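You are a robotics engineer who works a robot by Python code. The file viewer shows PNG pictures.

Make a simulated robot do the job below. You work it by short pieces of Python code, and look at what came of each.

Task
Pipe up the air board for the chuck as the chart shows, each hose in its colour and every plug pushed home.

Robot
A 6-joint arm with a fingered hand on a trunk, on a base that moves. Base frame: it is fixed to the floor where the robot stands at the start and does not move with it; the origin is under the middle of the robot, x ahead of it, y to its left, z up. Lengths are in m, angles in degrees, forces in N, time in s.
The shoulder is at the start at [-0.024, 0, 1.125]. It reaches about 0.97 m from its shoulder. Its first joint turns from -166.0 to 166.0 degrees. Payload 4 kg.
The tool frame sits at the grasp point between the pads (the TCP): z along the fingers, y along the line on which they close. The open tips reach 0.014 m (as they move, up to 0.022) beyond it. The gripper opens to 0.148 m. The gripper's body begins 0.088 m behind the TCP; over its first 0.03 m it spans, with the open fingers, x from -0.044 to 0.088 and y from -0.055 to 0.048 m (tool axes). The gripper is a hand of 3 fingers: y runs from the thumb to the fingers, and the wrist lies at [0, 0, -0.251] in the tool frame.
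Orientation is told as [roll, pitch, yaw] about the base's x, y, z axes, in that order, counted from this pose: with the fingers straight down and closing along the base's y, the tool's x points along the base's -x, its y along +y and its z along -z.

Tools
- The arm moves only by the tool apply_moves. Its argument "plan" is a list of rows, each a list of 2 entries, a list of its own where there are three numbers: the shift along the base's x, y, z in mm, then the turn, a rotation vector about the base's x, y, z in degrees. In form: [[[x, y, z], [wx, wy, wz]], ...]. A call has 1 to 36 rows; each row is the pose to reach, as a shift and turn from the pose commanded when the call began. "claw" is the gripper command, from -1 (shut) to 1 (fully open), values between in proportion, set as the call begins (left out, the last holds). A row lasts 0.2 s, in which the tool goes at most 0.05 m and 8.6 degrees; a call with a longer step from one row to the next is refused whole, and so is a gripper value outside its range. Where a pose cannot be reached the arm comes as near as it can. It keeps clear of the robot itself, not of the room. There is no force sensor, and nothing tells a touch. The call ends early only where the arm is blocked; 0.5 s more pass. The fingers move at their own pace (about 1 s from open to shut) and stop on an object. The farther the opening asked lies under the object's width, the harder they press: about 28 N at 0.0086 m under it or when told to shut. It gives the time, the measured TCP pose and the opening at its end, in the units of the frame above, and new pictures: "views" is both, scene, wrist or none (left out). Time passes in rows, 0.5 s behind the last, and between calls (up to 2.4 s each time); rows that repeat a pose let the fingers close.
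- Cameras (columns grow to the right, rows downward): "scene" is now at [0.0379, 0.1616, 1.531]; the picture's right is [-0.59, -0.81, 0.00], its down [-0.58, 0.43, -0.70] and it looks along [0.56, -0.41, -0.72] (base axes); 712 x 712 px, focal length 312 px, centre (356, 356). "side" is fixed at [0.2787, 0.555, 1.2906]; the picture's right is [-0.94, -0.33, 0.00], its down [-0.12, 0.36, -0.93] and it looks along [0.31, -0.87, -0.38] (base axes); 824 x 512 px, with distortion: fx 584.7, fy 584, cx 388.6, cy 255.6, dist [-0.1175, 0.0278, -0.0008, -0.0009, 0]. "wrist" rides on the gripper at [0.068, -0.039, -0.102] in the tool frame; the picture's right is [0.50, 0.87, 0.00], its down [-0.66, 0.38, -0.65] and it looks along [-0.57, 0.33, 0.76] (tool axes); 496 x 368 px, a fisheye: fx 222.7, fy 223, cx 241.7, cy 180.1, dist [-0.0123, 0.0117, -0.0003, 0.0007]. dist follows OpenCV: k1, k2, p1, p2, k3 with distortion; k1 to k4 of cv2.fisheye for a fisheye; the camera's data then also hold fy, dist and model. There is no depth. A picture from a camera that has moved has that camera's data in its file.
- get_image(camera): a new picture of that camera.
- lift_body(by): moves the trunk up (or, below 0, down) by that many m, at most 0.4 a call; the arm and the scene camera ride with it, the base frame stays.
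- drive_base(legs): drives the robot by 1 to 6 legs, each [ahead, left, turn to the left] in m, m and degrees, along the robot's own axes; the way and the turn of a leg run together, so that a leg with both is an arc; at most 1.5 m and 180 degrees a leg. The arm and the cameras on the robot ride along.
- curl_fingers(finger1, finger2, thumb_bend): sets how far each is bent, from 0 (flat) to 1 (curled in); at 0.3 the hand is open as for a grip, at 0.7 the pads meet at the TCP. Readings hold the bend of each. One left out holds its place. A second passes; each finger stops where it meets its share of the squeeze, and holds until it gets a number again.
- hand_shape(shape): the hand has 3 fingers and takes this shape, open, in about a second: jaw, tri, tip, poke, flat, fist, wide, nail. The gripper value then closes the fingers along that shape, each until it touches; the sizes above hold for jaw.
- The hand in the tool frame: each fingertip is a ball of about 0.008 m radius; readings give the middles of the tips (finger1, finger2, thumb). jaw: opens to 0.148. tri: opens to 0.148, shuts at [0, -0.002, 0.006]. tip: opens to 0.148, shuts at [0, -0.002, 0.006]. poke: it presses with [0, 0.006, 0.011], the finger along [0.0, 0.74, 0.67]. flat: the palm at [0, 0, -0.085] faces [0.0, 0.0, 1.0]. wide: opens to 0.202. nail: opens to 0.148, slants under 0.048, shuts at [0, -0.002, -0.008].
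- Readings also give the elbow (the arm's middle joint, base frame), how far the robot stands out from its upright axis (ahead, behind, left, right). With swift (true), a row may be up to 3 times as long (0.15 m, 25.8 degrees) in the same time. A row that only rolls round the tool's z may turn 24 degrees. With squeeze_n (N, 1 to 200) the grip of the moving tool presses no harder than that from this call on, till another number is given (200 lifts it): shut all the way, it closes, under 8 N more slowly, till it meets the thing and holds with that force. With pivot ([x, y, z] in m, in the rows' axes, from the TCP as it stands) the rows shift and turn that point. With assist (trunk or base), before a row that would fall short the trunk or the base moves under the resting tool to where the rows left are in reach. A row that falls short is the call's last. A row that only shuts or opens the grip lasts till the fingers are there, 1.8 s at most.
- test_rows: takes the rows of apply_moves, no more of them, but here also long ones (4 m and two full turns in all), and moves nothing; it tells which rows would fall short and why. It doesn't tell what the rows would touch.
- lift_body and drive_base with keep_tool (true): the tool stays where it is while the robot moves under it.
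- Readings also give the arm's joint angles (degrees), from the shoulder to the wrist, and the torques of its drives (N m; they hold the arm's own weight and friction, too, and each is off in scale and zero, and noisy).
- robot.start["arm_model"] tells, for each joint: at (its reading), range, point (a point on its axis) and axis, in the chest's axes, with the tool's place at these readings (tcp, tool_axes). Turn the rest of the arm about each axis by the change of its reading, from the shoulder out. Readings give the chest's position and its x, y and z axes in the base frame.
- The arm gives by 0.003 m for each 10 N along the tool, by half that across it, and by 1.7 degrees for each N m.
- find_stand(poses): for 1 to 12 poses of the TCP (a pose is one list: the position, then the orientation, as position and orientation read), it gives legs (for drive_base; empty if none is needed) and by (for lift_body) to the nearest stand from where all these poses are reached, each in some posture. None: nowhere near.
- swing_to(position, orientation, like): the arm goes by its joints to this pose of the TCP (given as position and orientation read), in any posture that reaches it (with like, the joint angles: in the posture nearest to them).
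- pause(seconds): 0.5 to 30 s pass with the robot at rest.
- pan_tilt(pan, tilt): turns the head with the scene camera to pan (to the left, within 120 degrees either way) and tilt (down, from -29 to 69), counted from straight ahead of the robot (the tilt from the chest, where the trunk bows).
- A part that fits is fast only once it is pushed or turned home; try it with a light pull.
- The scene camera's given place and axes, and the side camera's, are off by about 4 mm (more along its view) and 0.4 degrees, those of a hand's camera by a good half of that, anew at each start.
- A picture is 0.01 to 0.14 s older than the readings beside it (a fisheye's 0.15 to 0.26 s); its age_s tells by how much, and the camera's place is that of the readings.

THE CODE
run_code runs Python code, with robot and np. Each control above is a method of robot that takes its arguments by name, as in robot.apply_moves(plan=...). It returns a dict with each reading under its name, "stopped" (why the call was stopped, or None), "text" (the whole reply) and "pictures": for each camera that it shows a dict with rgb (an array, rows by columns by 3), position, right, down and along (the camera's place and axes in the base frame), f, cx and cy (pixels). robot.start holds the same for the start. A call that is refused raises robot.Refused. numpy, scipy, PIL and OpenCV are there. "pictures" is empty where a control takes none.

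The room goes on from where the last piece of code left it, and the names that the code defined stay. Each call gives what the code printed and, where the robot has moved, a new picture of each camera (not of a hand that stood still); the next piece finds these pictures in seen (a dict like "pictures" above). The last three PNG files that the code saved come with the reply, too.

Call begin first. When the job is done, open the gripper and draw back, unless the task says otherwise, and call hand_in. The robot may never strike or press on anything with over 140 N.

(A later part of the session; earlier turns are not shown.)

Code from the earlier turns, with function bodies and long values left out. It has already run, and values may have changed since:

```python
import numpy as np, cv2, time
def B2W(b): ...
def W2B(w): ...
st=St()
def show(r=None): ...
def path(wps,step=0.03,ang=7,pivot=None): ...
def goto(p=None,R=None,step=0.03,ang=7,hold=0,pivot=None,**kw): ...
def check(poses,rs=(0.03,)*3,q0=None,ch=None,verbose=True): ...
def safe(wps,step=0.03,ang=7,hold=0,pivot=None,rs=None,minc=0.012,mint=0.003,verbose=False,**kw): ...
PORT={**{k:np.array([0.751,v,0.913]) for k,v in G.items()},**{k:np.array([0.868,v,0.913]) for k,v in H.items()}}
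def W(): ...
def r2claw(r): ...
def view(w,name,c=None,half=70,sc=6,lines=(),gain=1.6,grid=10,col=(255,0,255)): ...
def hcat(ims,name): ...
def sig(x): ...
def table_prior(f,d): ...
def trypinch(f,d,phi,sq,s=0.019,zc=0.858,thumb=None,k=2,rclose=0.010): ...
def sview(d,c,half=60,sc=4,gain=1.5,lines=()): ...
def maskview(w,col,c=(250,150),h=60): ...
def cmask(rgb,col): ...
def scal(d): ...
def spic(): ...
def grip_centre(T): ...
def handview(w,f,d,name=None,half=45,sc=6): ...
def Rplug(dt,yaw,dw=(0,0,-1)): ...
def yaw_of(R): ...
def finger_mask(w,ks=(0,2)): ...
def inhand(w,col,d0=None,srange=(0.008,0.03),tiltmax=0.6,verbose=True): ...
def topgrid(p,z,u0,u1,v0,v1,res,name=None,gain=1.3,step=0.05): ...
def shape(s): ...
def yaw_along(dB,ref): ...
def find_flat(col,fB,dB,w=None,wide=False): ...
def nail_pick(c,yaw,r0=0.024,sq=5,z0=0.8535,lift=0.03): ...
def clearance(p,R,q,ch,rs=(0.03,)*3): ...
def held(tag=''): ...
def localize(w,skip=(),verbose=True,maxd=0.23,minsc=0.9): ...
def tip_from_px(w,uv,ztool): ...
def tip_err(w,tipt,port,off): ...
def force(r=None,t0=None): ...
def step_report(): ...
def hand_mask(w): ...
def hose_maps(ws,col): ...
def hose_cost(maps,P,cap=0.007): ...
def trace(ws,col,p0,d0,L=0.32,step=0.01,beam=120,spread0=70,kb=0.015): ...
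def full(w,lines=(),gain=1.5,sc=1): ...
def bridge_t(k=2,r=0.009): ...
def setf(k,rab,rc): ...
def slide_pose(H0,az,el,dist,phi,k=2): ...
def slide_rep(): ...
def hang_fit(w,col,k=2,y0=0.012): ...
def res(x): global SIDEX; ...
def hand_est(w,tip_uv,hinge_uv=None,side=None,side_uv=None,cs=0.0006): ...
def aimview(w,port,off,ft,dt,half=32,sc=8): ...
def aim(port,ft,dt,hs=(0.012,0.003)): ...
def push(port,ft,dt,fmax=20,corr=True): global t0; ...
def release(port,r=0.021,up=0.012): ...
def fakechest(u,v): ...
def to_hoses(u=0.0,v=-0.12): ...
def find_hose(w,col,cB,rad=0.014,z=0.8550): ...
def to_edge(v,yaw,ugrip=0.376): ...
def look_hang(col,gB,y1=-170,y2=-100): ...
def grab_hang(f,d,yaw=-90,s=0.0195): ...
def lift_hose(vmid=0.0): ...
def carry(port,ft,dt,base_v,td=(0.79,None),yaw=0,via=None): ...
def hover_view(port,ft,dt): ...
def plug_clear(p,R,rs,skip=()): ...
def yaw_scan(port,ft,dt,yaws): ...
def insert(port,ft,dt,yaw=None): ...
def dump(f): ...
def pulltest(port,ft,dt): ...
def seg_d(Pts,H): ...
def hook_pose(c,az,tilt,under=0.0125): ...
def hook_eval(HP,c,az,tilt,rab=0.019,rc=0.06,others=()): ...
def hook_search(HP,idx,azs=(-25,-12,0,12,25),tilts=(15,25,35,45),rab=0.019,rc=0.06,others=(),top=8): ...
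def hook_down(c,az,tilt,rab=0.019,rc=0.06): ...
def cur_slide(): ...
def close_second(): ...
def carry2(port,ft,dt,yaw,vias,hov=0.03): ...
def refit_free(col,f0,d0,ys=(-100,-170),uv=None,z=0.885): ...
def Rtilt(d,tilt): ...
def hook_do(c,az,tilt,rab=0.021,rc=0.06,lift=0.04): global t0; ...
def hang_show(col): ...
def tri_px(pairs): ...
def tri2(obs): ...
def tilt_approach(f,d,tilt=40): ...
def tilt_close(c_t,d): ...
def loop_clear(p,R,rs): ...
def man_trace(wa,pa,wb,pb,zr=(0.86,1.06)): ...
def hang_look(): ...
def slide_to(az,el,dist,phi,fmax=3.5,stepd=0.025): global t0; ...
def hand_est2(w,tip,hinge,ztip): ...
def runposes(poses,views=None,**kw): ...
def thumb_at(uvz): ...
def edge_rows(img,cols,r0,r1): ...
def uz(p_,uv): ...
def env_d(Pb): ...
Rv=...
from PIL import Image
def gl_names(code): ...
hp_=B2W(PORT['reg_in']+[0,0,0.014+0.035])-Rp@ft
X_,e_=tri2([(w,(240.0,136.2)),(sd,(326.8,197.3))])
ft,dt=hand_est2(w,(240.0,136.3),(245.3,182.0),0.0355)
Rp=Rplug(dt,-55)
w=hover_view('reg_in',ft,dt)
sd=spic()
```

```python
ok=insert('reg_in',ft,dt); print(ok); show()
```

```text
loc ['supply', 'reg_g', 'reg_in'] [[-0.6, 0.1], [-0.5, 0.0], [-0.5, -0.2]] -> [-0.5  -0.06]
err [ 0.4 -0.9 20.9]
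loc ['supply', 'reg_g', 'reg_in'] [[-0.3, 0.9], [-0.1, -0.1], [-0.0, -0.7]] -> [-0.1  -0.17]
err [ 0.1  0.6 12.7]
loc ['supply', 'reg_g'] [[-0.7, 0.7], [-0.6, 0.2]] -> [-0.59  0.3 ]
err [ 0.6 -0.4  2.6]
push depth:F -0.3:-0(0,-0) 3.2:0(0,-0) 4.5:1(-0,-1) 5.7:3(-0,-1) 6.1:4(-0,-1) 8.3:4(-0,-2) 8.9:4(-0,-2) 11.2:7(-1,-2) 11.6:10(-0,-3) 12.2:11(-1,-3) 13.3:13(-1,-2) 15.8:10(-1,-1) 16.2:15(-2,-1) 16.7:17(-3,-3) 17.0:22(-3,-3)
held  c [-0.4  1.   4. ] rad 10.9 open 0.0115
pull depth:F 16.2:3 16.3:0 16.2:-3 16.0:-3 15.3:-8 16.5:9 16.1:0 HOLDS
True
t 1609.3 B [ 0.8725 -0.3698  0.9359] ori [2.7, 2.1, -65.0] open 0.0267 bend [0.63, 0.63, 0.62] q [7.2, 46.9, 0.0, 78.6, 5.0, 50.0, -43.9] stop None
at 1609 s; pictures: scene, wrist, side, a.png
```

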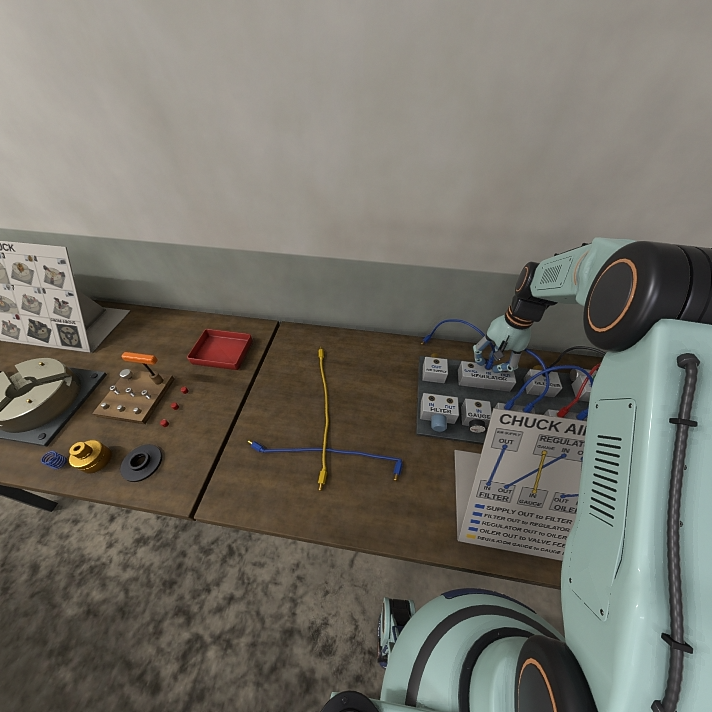

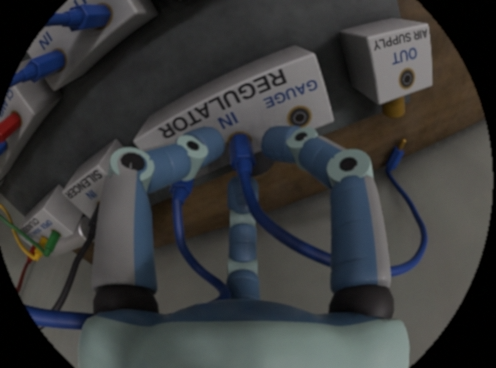

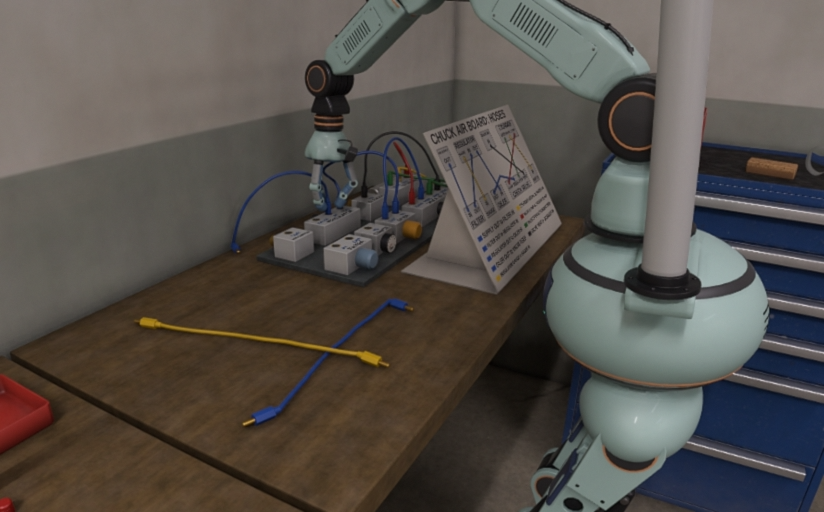

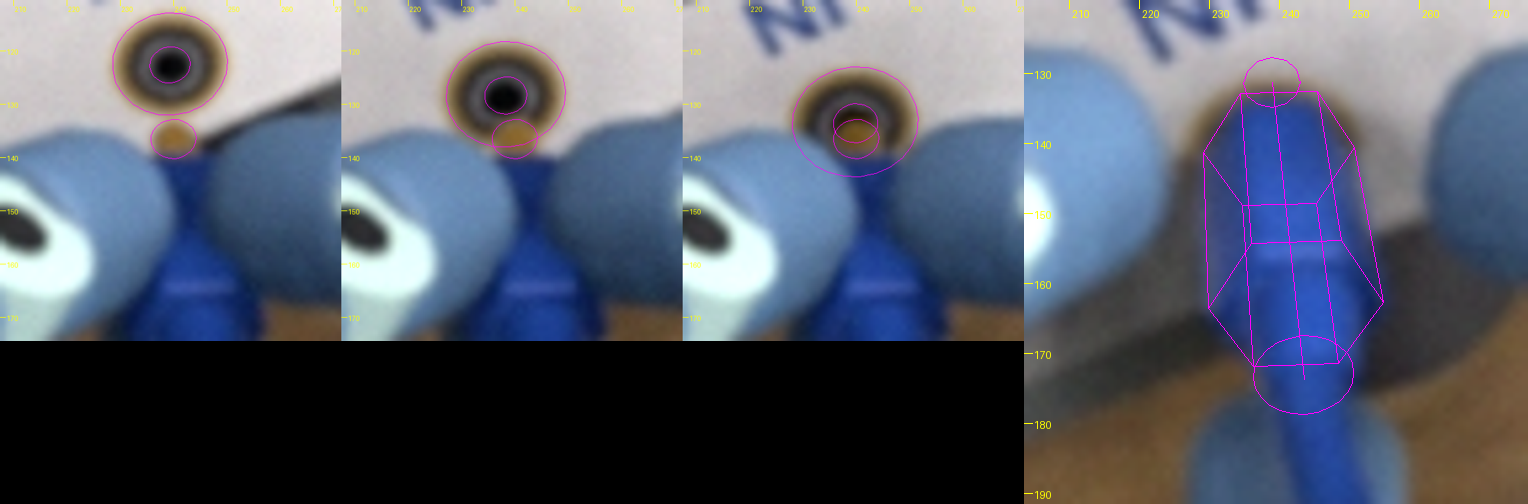

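```python
goto(claw=r2claw(0.028),hold=2)
pB=W2B(st.cp)
safe([(B2W([pB[0],pB[1],1.02]),st.cR),(B2W([pB[0]-0.01,pB[1]+0.02,1.09]),Rv(-55))],step=0.015)
safe([(B2W([0.85,-0.25,1.10]),Rv(-60))],claw=0.6,hold=3,rs=(0.07,)*3); wa=W()
safe([(B2W([0.85,-0.25,1.10]),Rv(-160))],hold=3,rs=(0.07,)*3); wb=W()
sd=spic()
H0=B2W(PORT['reg_in']+[0,0,0.035])
HP,cs,nv=trace([wa,wb],'blue',B2W(PORT['reg_in']+[0,0,0.036]),B2W([0.1,0.15,1]),L=0.29,spread0=25)
print(np.round(W2B(HP[::2].T).T if False else np.array([W2B(x_) for x_ in HP[::2]]),3),cs,nv)
hcat([full(wa,[HP]),full(wb,[HP])],'a.png')
dump(hook_pose);dump(hook_do);dump(hook_eval);dump(slide_to);dump(slide_pose);dump(cur_slide)
```

```text
[[ 0.873 -0.37   0.942]
 [ 0.879 -0.37   0.961]
 [ 0.881 -0.361  0.979]
 [ 0.883 -0.348  0.994]
 [ 0.883 -0.335  1.009]
 [ 0.883 -0.321  1.023]
 [ 0.885 -0.306  1.037]
 [ 0.886 -0.29   1.048]
 [ 0.888 -0.275  1.061]
 [ 0.89  -0.268  1.079]
 [ 0.891 -0.267  1.099]
 [ 0.894 -0.268  1.119]
 [ 0.899 -0.272  1.138]
 [ 0.902 -0.277  1.157]
 [ 0.903 -0.281  1.177]] [ 7.6848  5.8291  1.8121  0.8074  1.4985  1.6117  1.7099  2.4538  4.2038  6.4408 11.5012 11.8665 10.318   6.8451  4.3007  6.2034 27.1977 51.7878 50.8658
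 53.288   9.4422  7.2181 14.7132 53.      8.      8.      8.      8.      8.      8.    ] [2. 2. 2. 2. 2. 2. 2. 2. 2. 2. 2. 2. 2. 2. 2. 2. 2. 2. 2. 2. 1. 1. 1. 1. 0. 0. 0. 0. 0. 0.]

 Rgrasp + NULL np cos + NULL|self np radians + NULL|self az ()1 ()1 np sin + NULL|self np radians + NULL|self az ()1 ()1 0 <build_list> tilt 2 ()3 =>R 
 c np array + NULL|self 0 0 under <build_list> ()1 <binary_op -> R bridge_t + NULL ()0 <binary_op @> <binary_op -> R <build_tuple> <return_value>

 hook_pose + NULL c, az tilt ()3 <unpack_sequenc> =>p, R rab, rab rc <build_list> =>rs 
 p copy + NULL|self ()0 =>top max + NULL p 2 <binary_subscr> 0.06 <binary_op +> 0.975 ()2 top 2 =>_SUBSCR 
 safe + NULL top, R <build_tuple> <build_list> 8 1 6 ('ang', 'hold', 'squeeze_n') ()4 
 setf + NULL 2 rab, rc ()3 
 safe + NULL p <build_list> (0, 0, 0.03) <list_extend> <binary_op +> R <build_tuple> <build_list> 0.012 1 rs ('step', 'hold', 'rs') ()4 
 np array + NULL|self st r 'joint torques' <binary_subscr> ()1 =>t0 
 safe + NULL p, R <build_tuple> <build_list> 0.006 2 rs 0.002 ('step', 'hold', 'rs', 'mint') ()5 print + NULL force + NULL t0 ('t0',) ()1 ()1 W + NULL ()0 =>w2 
 setf + NULL 2 0.009 None ()3 
 robot curl_fingers + NULL|self 0.712 0.712 ('finger1', 'finger2') ()2 =>r upd + NULL r st cp st cR <build_tuple> ()2 W + NULL ()0 =>w3 
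 goto + NULL st cp 0 0 lift <build_list> <binary_op +> 0.008 1 ('step', 'hold') ()3 
 print + NULL force + NULL t0 ('t0',) ()1 np round + NULL|self np array + NULL|self st r 'fingertips' <binary_subscr> ()1 1000 <binary_op *> 1 ()2 tolist + NULL|self ()0 ()2 W + NULL ()0 =>w4 
 hcat + NULL w2, w3 w4 <build_tuple> <get_iter> w_ <swap> <build_list> <swap> <get_iter> <for_iter to L2> =>w_ view + NULL w_ None (245, 155) 70 3 1.8 0 ('c', 'half', 'sc', 'gain', 'grid') ()7 <list_append> <jump_backward to L1> <end_for> <swap> =>w_ 'a.png' ()2 <return_const None> 
 <swap> 
 <swap> =>w_ <reraise>

 <make_cell HP> <make_cell H> <make_cell Pw> 
 hook_pose + NULL c, az tilt ()3 <unpack_sequenc> =>p, R <build_map> =>out 
 hand_spheres + NULL rab, rab rc <build_list> ()1 =>H p H None None <build_slice> None 3 <build_slice> <build_tuple> <binary_subscr> R T <binary_op @> <binary_op +> =>Pw 
 env_d + NULL W2B + NULL Pw ()1 ()1 =>e min + NULL e 'blocks' <binary_subscr> H None None <build_slice> 3 <build_tuple> <binary_subscr> <binary_op -> min + NULL|self ()0 e 'table' <binary_subscr> H None None <build_slice> 3 <build_tuple> <binary_subscr> <binary_op -> min + NULL|self ()0 ()2 out 'blk' =>_SUBSCR e 'chart' <binary_subscr> H None None <build_slice> 3 <build_tuple> <binary_subscr> <binary_op -> min + NULL|self ()0 out 'chart' =>_SUBSCR 
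 hand_spheres + NULL 0.009 0.009 rc <build_list> ()1 =>H2, p H2 None None <build_slice> None 3 <build_slice> <build_tuple> <binary_subscr> R T <binary_op @> <binary_op +> =>P2 
 env_d + NULL W2B + NULL P2 ()1 ()1 =>e min + NULL out 'blk' <binary_subscr> e 'blocks' <binary_subscr> H2 None None <build_slice> 3 <build_tuple> <binary_subscr> <binary_op -> min + NULL|self ()0 ()2 out 'blk' =>_SUBSCR 
 min + NULL plug_clear + NULL p, R rab, rab rc <build_list> ()3 plug_clear + NULL p, R 0.009 0.009 rc <build_list> ()3 ()2 out 'plug' =>_SUBSCR 
 min + NULL H HP Pw <build_tuple> <code object <genexpr> at 0x7f08f7e3d290, file "code90", line 25> <make_function> <set_function_a closure> (0, 0.007, 0.014, 0.025) <get_iter> ()0 ()1 out 'hose' =>_SUBSCR 
 len + NULL others ()1 <to_bool> <pop_jump_if_fa to L1> min + NULL H Pw <build_tuple> <code object <genexpr> at 0x7f08f7d7f370, file "code90", line 26> <make_function> <set_function_a closure> others <get_iter> ()0 ()1 out 'oth' =>_SUBSCR 
 out <return_value>

 cur_slide + NULL ()0 <unpack_sequenc> =>az0, el0 =>d0, az az0, az <binary_op -> 180 <binary_op +> 360 <binary_op %> 180 <binary_op -> <binary_op +> =>az0 
 np degrees + NULL|self np arccos + NULL|self np clip + NULL|self st cR (2, 2) <binary_subscr> <unary_negative> -1 1 ()3 ()1 ()1 =>phi0 
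 max + NULL 1 int + NULL np ceil + NULL|self max + NULL abs + NULL dist, d0 <binary_op -> ()1 stepd <binary_op /> abs + NULL phi, phi0 <binary_op -> ()1 12 <binary_op /> abs + NULL el, el0 <binary_op -> ()1 np pi <binary_op *> 180 <binary_op /> dist <binary_op *> 0.04 <binary_op /> ()3 ()1 ()1 ()2 =>n 
 range + NULL 1 n 1 <binary_op +> ()2 <get_iter> <extended_arg> <for_iter to L3> =>j 
 j, n <binary_op /> =>s 
 slide_pose + NULL H0 az0, az az0 <binary_op -> s <binary_op *> <binary_op +> el0, el el0 <binary_op -> s <binary_op *> <binary_op +> d0, dist d0 <binary_op -> s <binary_op *> <binary_op +> phi0, phi phi0 <binary_op -> s <binary_op *> <binary_op +> ()5 <unpack_sequenc> =>p, R 
 np array + NULL|self st r 'joint torques' <binary_subscr> ()1 =>t0 
 safe + NULL p, R <build_tuple> <build_list> 0.01 5 ('step', 'ang') ()3 
 st p st R bridge_t + NULL ()0 <binary_op @> <binary_op +> =>c force + NULL t0 ('t0',) ()1 =>F print + NULL 'd %.3f dF' np linalg norm + NULL|self c H0 <binary_op -> ()1 <binary_op %> F round + NULL|self 1 ()1 ' | ' ('end',) ()3 
 np linalg norm + NULL|self F ()1 fmax <compare_op bool(>)> <pop_jump_if_tr to L2> <extended_arg> <jump_backward to L1> print + NULL 'FORCE' ()1 <return_const False> 
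 <end_for> 
 print + NULL ()0 <return_const True>

 np array + NULL|self np cos + NULL|self np radians + NULL|self az ()1 ()1 np sin + NULL|self np radians + NULL|self az ()1 ()1 0 <build_list> ()1 =>hd, H0 B2W + NULL hd np cos + NULL|self np radians + NULL|self el ()1 ()1 <binary_op *> np array + NULL|self 0 0 np sin + NULL|self np radians + NULL|self el ()1 ()1 <build_list> ()1 <binary_op +> ()1 dist <binary_op *> <binary_op +> =>b 
 Rgrasp + NULL hd, phi k ()3 =>R, b R bridge_t + NULL k 0.008 ()2 <binary_op @> <binary_op -> R <build_tuple> <return_value>

 W2B + NULL st cp st cR bridge_t + NULL 2 0.008 ()2 <binary_op @> <binary_op +> H0 <binary_op -> ()1 =>c np linalg norm + NULL|self c ()1 =>d 
 np degrees + NULL|self np arctan2 + NULL|self c 1 <binary_subscr> c 0 <binary_subscr> ()2 ()1 np degrees + NULL|self np arcsin + NULL|self c 2 <binary_subscr> d <binary_op /> ()1 ()1 d <build_tuple> <return_value>
at 1619 s; pictures: scene, wrist, side, a.png
```

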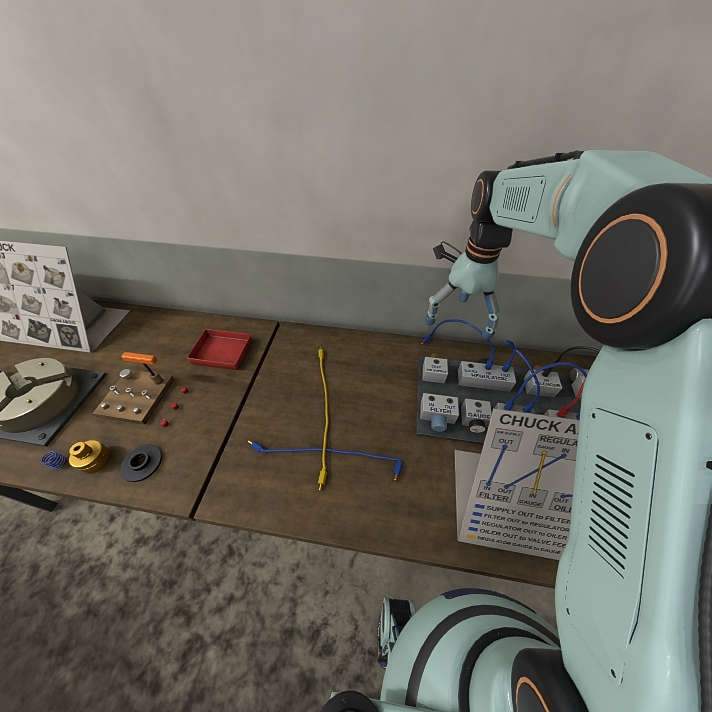

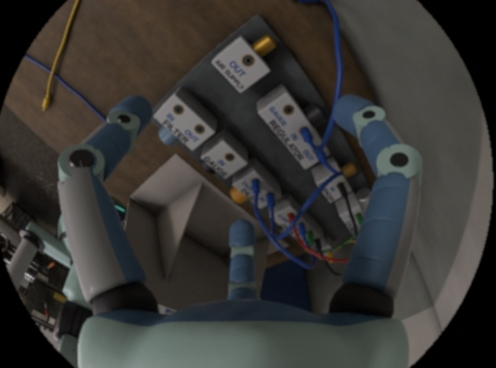

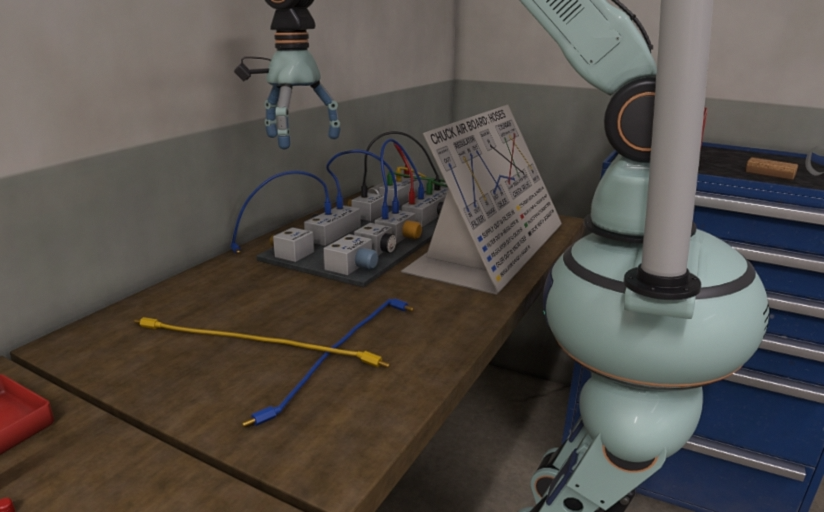

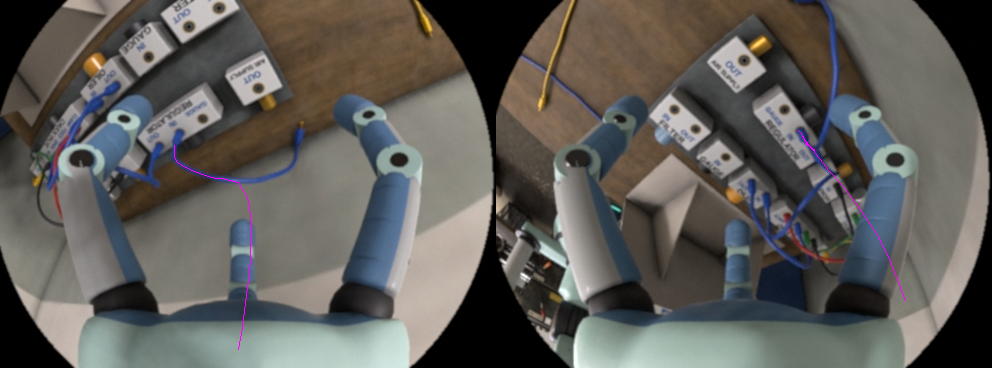

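```python
dump(man_trace)
hcat([view(wa,None,c=(240,160),half=90,sc=4,gain=1.8),view(wb,None,c=(320,85),half=85,sc=4,gain=1.8)],'a.png')
sview(sd,B2W([0.92,-0.29,0.96]),half=70,sc=6).save('b.png')
```

```text
np array + NULL|self pb float ()2 =>pb <build_list> =>out 
 np c_ pb np zeros + NULL|self len + NULL pb ()1 ()1 <build_tuple> <binary_subscr> =>PB 
 pa <get_iter> <for_iter to L4> =>uv 
 np arange + NULL|self zr 0 <binary_subscr> zr 1 <binary_subscr> 0.0005 ()3 =>zs np array + NULL|self zs <get_iter> z <swap> <build_list> <swap> <get_iter> <for_iter to L3> =>z onz + NULL wa, uv 0 <binary_subscr> uv 1 <binary_subscr> z ()4 <list_append> <jump_backward to L2> <end_for> <swap> =>z ()1 =>X proj + NULL wb, X ()2 =>q 
 seg_d + NULL np c_ q np zeros + NULL|self len + NULL q ()1 ()1 <build_tuple> <binary_subscr> PB ()2 =>dd, dd argmin + NULL|self ()0 =>i, out append + NULL|self X, i <binary_subscr> ()1 print + NULL W2B + NULL X, i <binary_subscr> ()1 round + NULL|self 4 ()1 round + NULL dd, i <binary_subscr> 2 ()2 ()2 <jump_backward to L1> 
 <end_for> 
 np array + NULL|self out ()1 <return_value> 
 <swap> 
 <swap> =>z <reraise>
at 1619 s; pictures: a.png, b.png
```

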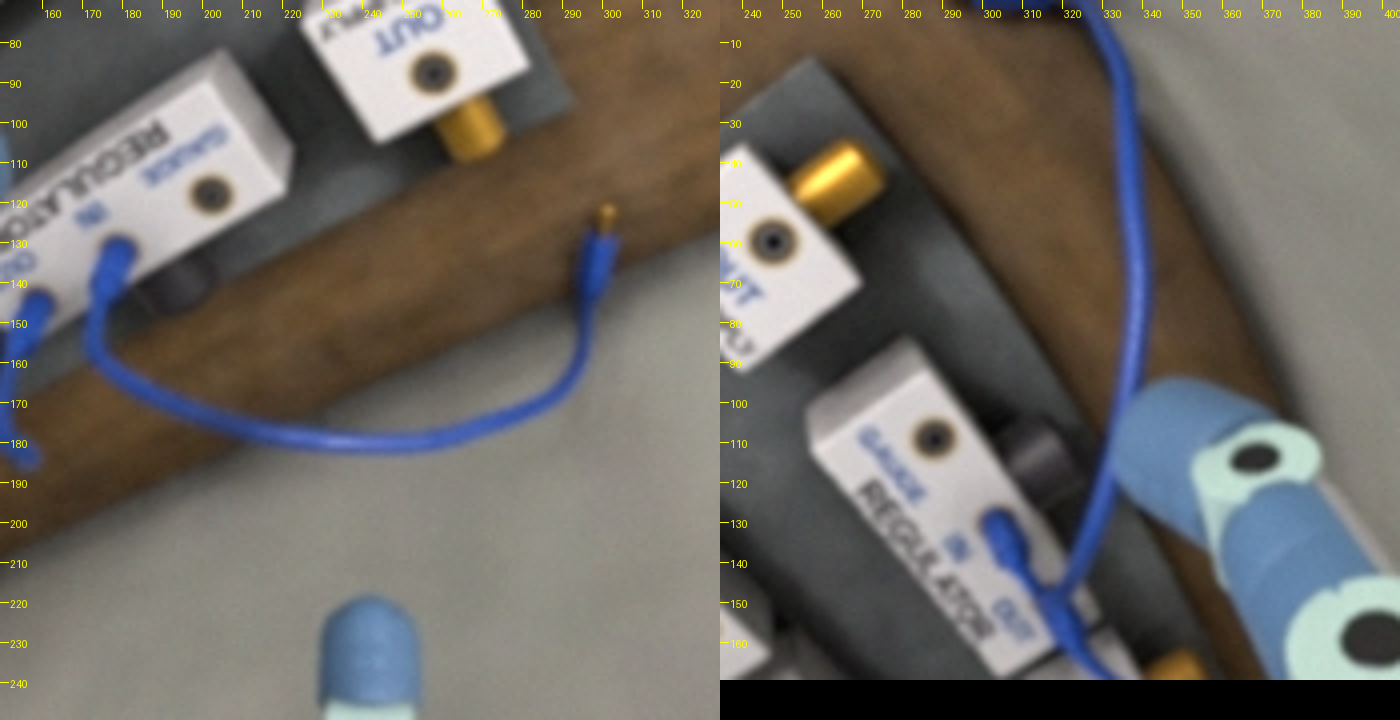

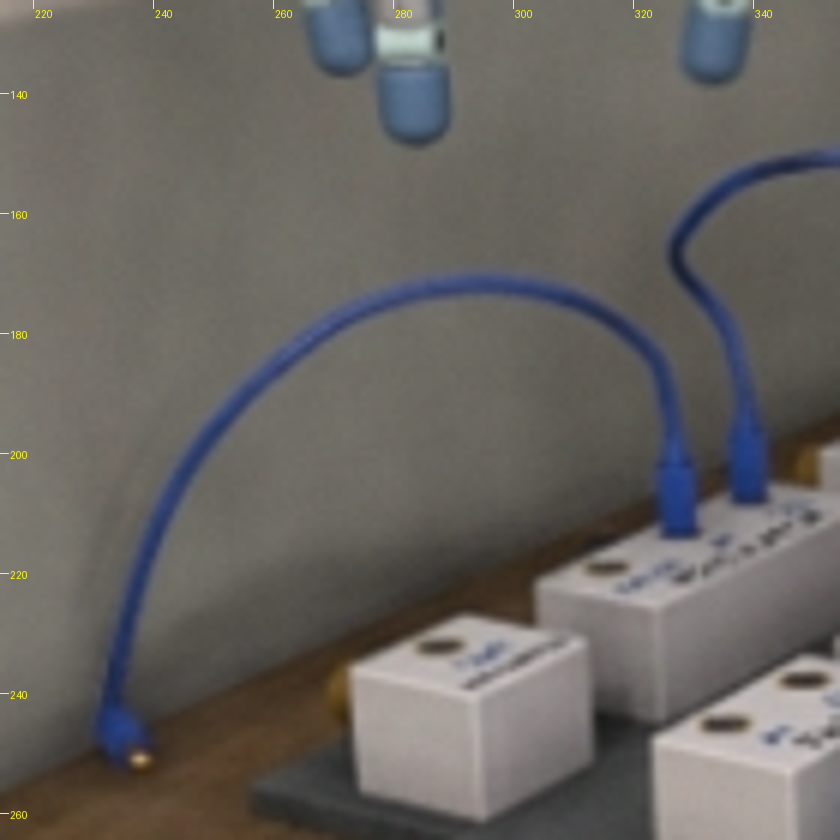

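```python
pa_=[(173,148),(173.5,157),(180,165),(190,170.5),(205,176),(222,179),(240,180.5),(260,179),(275,175),(288,168),(294,158),(296,145)]
HPa=man_trace(wa,pa_,wb,[(310,141),(316,150),(322,145),(328,130),(333,112),(337,92),(338.5,70),(337,45),(335,20),(328,3),(320,-5)],zr=(0.86,1.04))
print()
HPb=man_trace(wa,pa_,sd,[(327.5,200),(326.5,193),(324,185),(315,176),(300,172),(285,172),(270,178),(255,190),(244,206),(237,225),(232,243)],zr=(0.86,1.04))
```

```text
[ 0.9036 -0.4248  0.8655] 0.02
[ 0.8779 -0.3684  0.967 ] 0.12
[ 0.8807 -0.3519  0.9925] 2.17
[ 0.8878 -0.3393  1.0035] 0.0
[ 0.9009 -0.3265  1.0075] 0.07
[ 0.9155 -0.313   1.006 ] 0.04
[ 0.9309 -0.298   1.002 ] 0.02
[ 0.9483 -0.2796  0.9925] 0.03
[ 0.9629 -0.264   0.979 ] 0.08
[ 0.9846 -0.2491  0.9495] 0.04
[ 1.0031 -0.2386  0.909 ] 0.02
[ 1.0149 -0.2289  0.86  ] 2.92

[ 0.8719 -0.369   0.9525] 0.91
[ 0.8801 -0.3722  0.9615] 0.01
[ 0.8859 -0.3594  0.9815] 0.0
[ 0.8931 -0.3458  0.9935] 0.02
[ 0.9052 -0.3308  1.0005] 0.07
[ 0.9165 -0.3138  1.0045] 0.04
[ 0.9286 -0.2966  1.005 ] 0.07
[ 0.9443 -0.2779  0.9975] 0.01
[ 0.9596 -0.263   0.983 ] 0.02
[ 1.021  -0.256   0.9045] 0.01
[ 1.0153 -0.2401  0.893 ] 0.0
[ 0.919  -0.2212  1.    ] 0.04
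at 1619 s; pictures: none, as the robot has not moved
```

```python
HP=np.vstack([H0,(HPa[1:9]+HPb[1:9])/2,HPa[9:11]])
c_=(HPa[5]+HPb[5])/2
for az_,tl in ((46,20),(52,20),(52,25),(60,20)):
    print(az_,tl,{k_:round(float(v_),4) for k_,v_ in hook_eval(HP,c_,az_,tl,0.024,0.06).items()})
    p_,R_=hook_pose(c_,az_,tl)
    o_=check(path([(p_+[0,0,0.06],R_),(p_,R_)]),rs=(0.024,0.024,0.06),verbose=False); print({k_:np.round(v_,3) for k_,v_ in o_.items() if k_ in('wall','ik','marg','dq','qend')})
```

```text
46 20 {'blk': 0.0765, 'chart': 0.2164, 'plug': 0.0682, 'hose': 0.0093}
{'wall': np.float64(0.045), 'ik': np.float64(0.0), 'dq': np.float64(4.08), 'marg': np.float64(48.059), 'qend': array([  6.22 ,  40.925,   0.   ,  80.787,  23.175,  43.725, 113.88 ])}
52 20 {'blk': 0.0764, 'chart': 0.2224, 'plug': 0.0706, 'hose': 0.0095}
{'wall': np.float64(0.04), 'ik': np.float64(0.0), 'dq': np.float64(3.73), 'marg': np.float64(47.971), 'qend': array([  6.718,  41.947,   0.   ,  78.787,  23.938,  46.71 , 107.522])}
52 25 {'blk': 0.0758, 'chart': 0.2073, 'plug': 0.0697, 'hose': 0.0095}
{'wall': np.float64(0.047), 'ik': np.float64(0.0), 'dq': np.float64(3.511), 'marg': np.float64(48.242), 'qend': array([ 8.43 , 41.06 ,  0.   , 82.121, 32.276, 44.067, 99.291])}
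60 20 {'blk': 0.0763, 'chart': 0.2313, 'plug': 0.0682, 'hose': 0.0082}
{'wall': np.float64(0.035), 'ik': np.float64(0.0), 'dq': np.float64(3.333), 'marg': np.float64(47.782), 'qend': array([ 7.249, 43.472,  0.   , 75.792, 24.367, 50.897, 99.682])}
at 1619 s; pictures: none, as the robot has not moved
```

```python
hook_do(c_,50,22,rab=0.024,rc=0.06,lift=0.025); show()
```

```text
[ 0.5845  0.2097 -0.764 ]
[-0.0281 -0.6122 -2.2831] [[6.6, 3.7, 6.3], [-7.4, 4.1, 5.1], [0.9, -61.9, 6.2]]
t 1629.7 B [ 0.9199 -0.3127  1.0236] ori [-22.0, 0.0, 130.0] open 0.0523 bend [0.7, 0.7, 0.42] q [7.3, 39.7, 0.0, 79.6, 25.8, 47.0, 107.9] stop None
at 1630 s; pictures: scene, wrist, side, a.png
```

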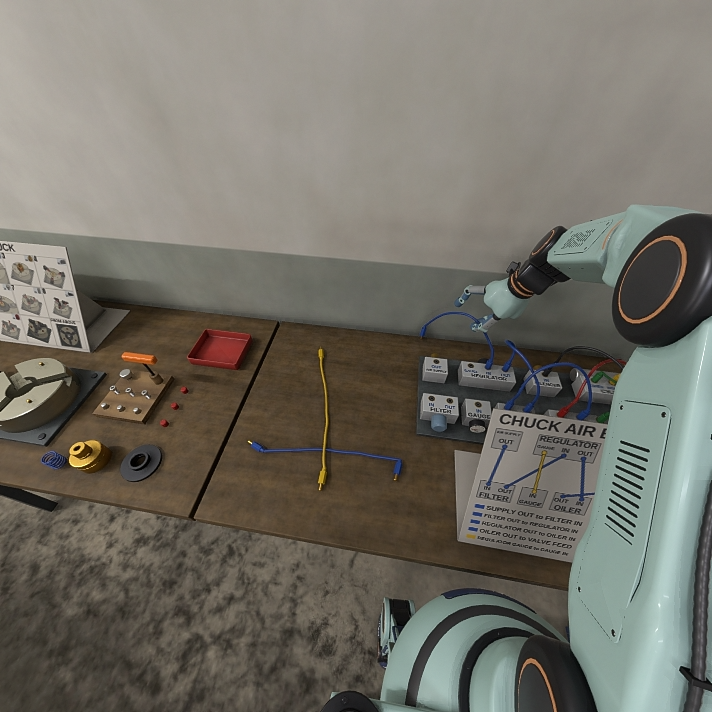

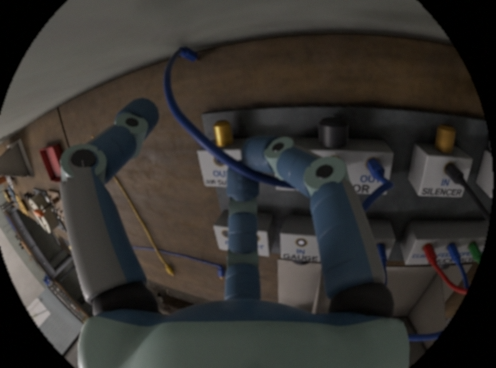

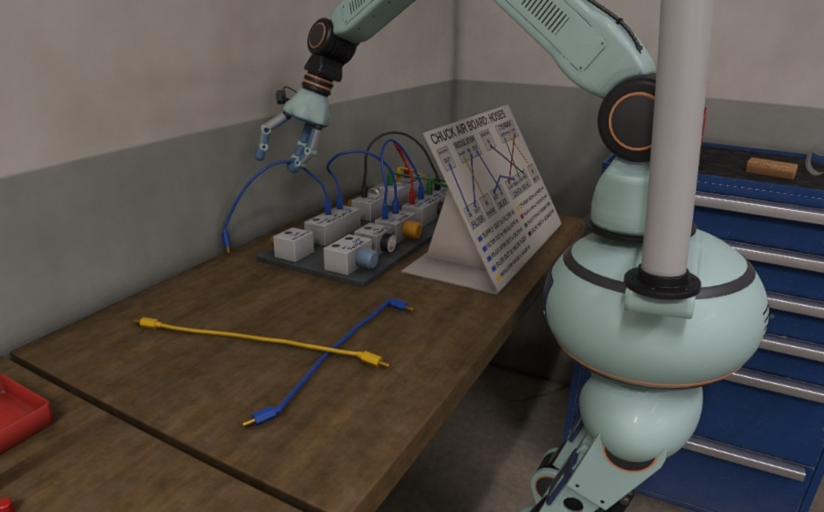

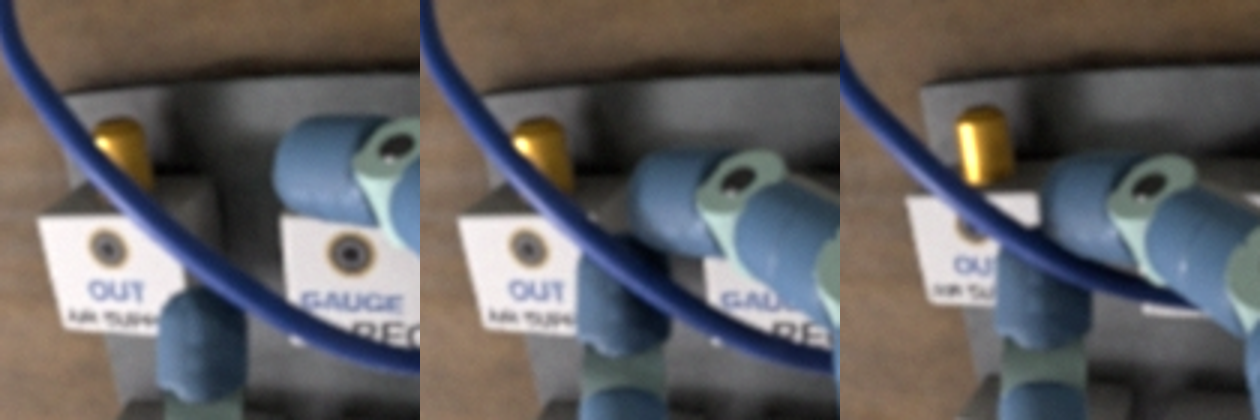

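```python
print(cur_slide())
setf(2,None,0.03)
ok=slide_to(65,48,0.17,30)
if ok: ok=slide_to(100,42,0.205,35)
if ok: ok=slide_to(112,28,0.24,35)
show(); dump(hang_look); dump(close_second); dump(carry2)
```

```text
(np.float64(52.91069222934542), np.float64(46.76410658252159), np.float64(0.10519304461848826))
d 0.125 dF [-0.4 -1.9 -3.8] | FORCE
t 1632.2 B [ 0.9218 -0.2985  1.0394] ori [-24.3, -0.1, 137.1] open 0.0229 bend [0.68, 0.69, 0.58] q [7.3, 39.9, 0.0, 77.0, 28.9, 51.2, 100.5] stop None

 W + NULL ()0 =>w view + NULL toolcam + NULL w ()1 'a.png' (235, 150) 60 6 2 10 ('c', 'half', 'sc', 'gain', 'grid') ()7 w <return_value>

 range + NULL 4 ()1 <get_iter> <for_iter to L3> =>j 
 robot curl_fingers + NULL|self 0.71 ('thumb_bend',) ()1 =>r upd + NULL r st cp st cR <build_tuple> ()2 
 np array + NULL|self st r 'fingertips' <binary_subscr> ()1 =>tp print + NULL tp 1000 <binary_op *> round + NULL|self 1 ()1 tolist + NULL|self ()0 ()1 
 tp (2, 1) <binary_subscr> -0.028 <compare_op bool(>)> <pop_jump_if_tr to L2> <jump_backward to L1> <jump_forward to L4> 
 <end_for> 
 goto + NULL -1 22 4 ('claw', 'squeeze_n', 'hold') ()3 print + NULL np array + NULL|self st r 'fingertips' <binary_subscr> ()1 1000 <binary_op *> round + NULL|self 1 ()1 tolist + NULL|self ()0 ()1 
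 cur_slide + NULL ()0 <unpack_sequenc> =>az, el =>d slide_pose + NULL H0 az, el d 0.017 <binary_op -> 0 ()5 <unpack_sequenc> =>p, R 
 goto + NULL p, R 0.006 2 ('step', 'hold') ()4 held + NULL ()0 
 W + NULL ()0 =>w view + NULL toolcam + NULL w ()1 'a.png' (240, 150) 45 8 2.0 5 ('c', 'half', 'sc', 'gain', 'grid') ()7 w <return_value>

 ft, dt 0.014 <binary_op *> <binary_op +> =>tipt Rplug + NULL dt, yaw ()2 =>R PORT port <binary_subscr> =>P 
 vias <get_iter> v <swap> <build_list> <swap> <get_iter> <for_iter to L4> =>v B2W + NULL v None 3 <binary_slice> ()1 len + NULL v ()1 3 <compare_op bool(==)> <pop_jump_if_fa to L2> R <jump_forward to L3> Rplug + NULL dt, v 3 <binary_subscr> ()2 <build_tuple> <list_append> <jump_backward to L1> <end_for> <swap> =>v B2W + NULL P 0 0 hov <build_list> <binary_op +> ()1 R, tipt <binary_op @> <binary_op -> R <build_tuple> <build_list> <binary_op +> =>wps 
 max + NULL <code object <genexpr> at 0x7f08f7d7f730, file "code98", line 5> <make_function> path + NULL wps 0.015 7 ()3 <get_iter> ()0 ()1 =>dm print + NULL 'max dist' dm ()2 
 dm 0.297 <compare_op bool(<)> <pop_jump_if_tr to L5>  <raise_varargs> 
 safe + NULL wps 0.015 2 ('step', 'hold') ()3 held + NULL ()0 <return_const None> 
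 <swap> 
 <swap> =>v <reraise>
at 1632 s; pictures: scene, wrist, side
```

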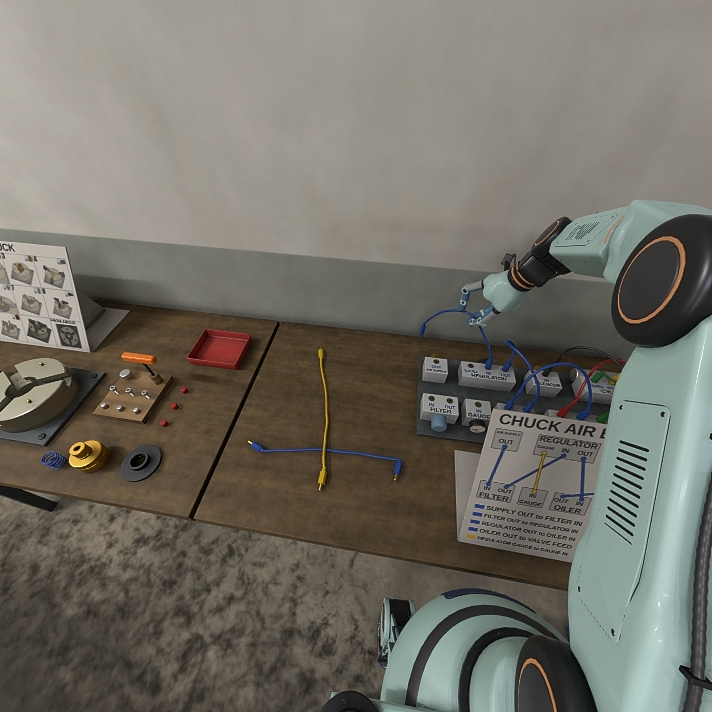

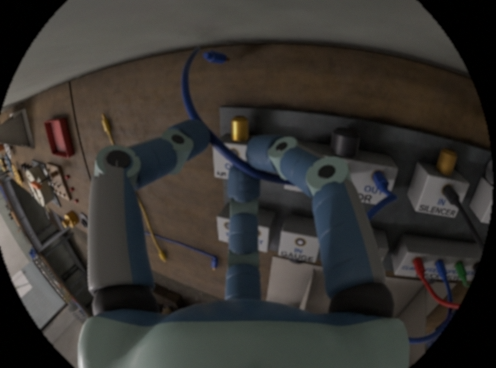

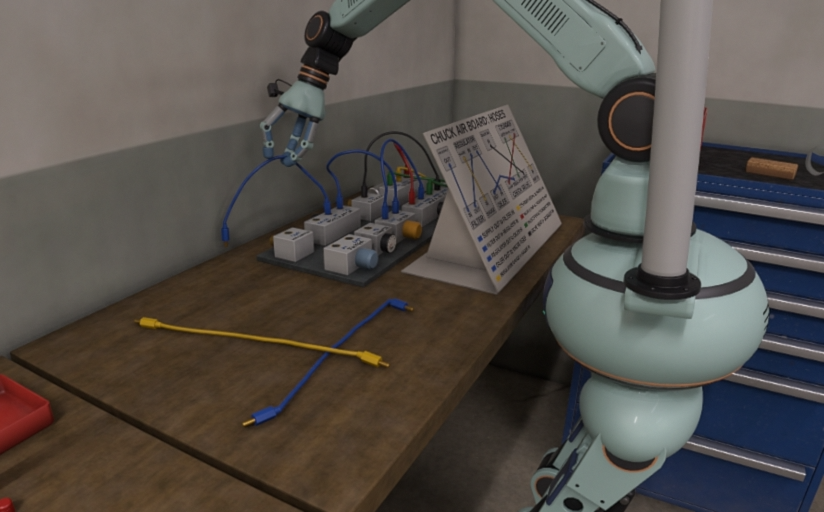

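```python
setf(2,None,0.038)
ok=slide_to(70,46,0.17,32,fmax=4.5)
if ok: ok=slide_to(100,42,0.205,35,fmax=4.5)
show()
```

```text
d 0.147 dF [ 0.9 -0.5 -1.4] | d 0.167 dF [-0.1 -2.4 -1.4] | 
d 0.186 dF [2.1 4.1 4.4] | FORCE
t 1638.9 B [ 0.8855 -0.237   1.0781] ori [-33.7, 0.1, 165.1] open 0.0291 bend [0.7, 0.7, 0.53] q [6.2, 39.6, 0.0, 74.1, 37.5, 67.3, 73.6] stop None
at 1639 s; pictures: scene, wrist, side
```

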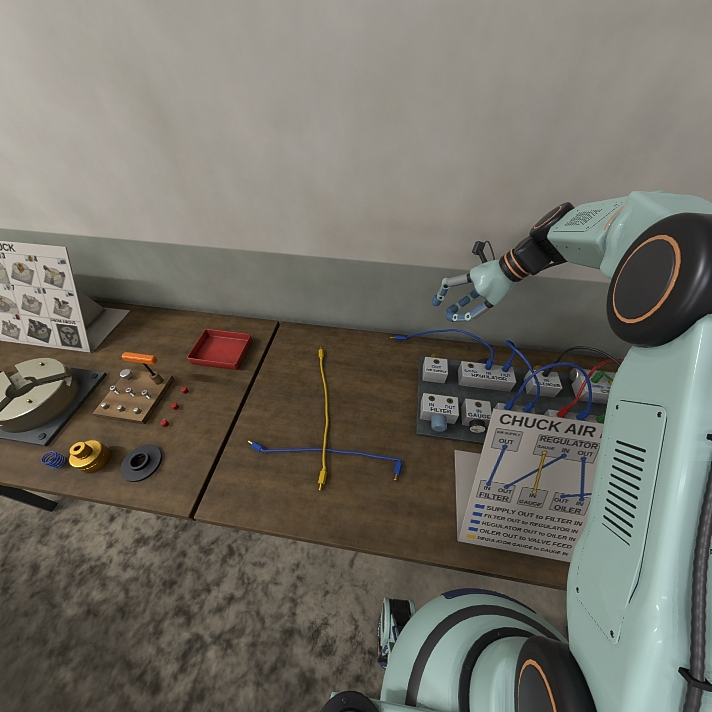

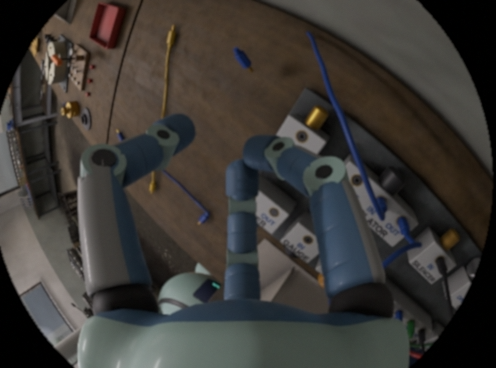

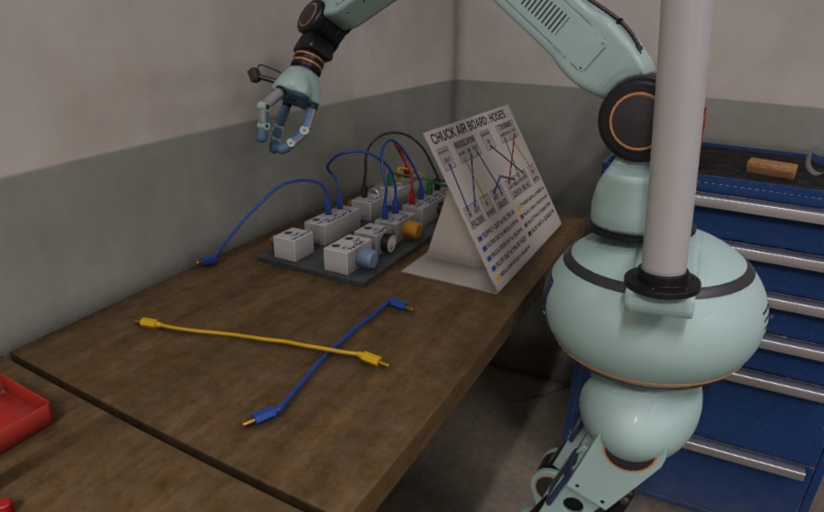

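```python
shape('jaw')
safe([(B2W([0.87,-0.23,1.10]),Rv(-170))],claw=0.6,hold=3,rs=(0.07,)*3); wb=W()
safe([(B2W([0.85,-0.23,1.10]),Rv(-70))],hold=3,rs=(0.07,)*3); wa=W()
sd=spic()
hcat([view(wa,None,c=(255,150),half=100,sc=4,gain=1.8),view(wb,None,c=(300,95),half=95,sc=4,gain=1.8)],'a.png')
sview(sd,B2W([0.93,-0.25,0.94]),half=80,sc=6).save('b.png')
```

```text
at 1647 s; pictures: scene, wrist, side, a.png, b.png
```

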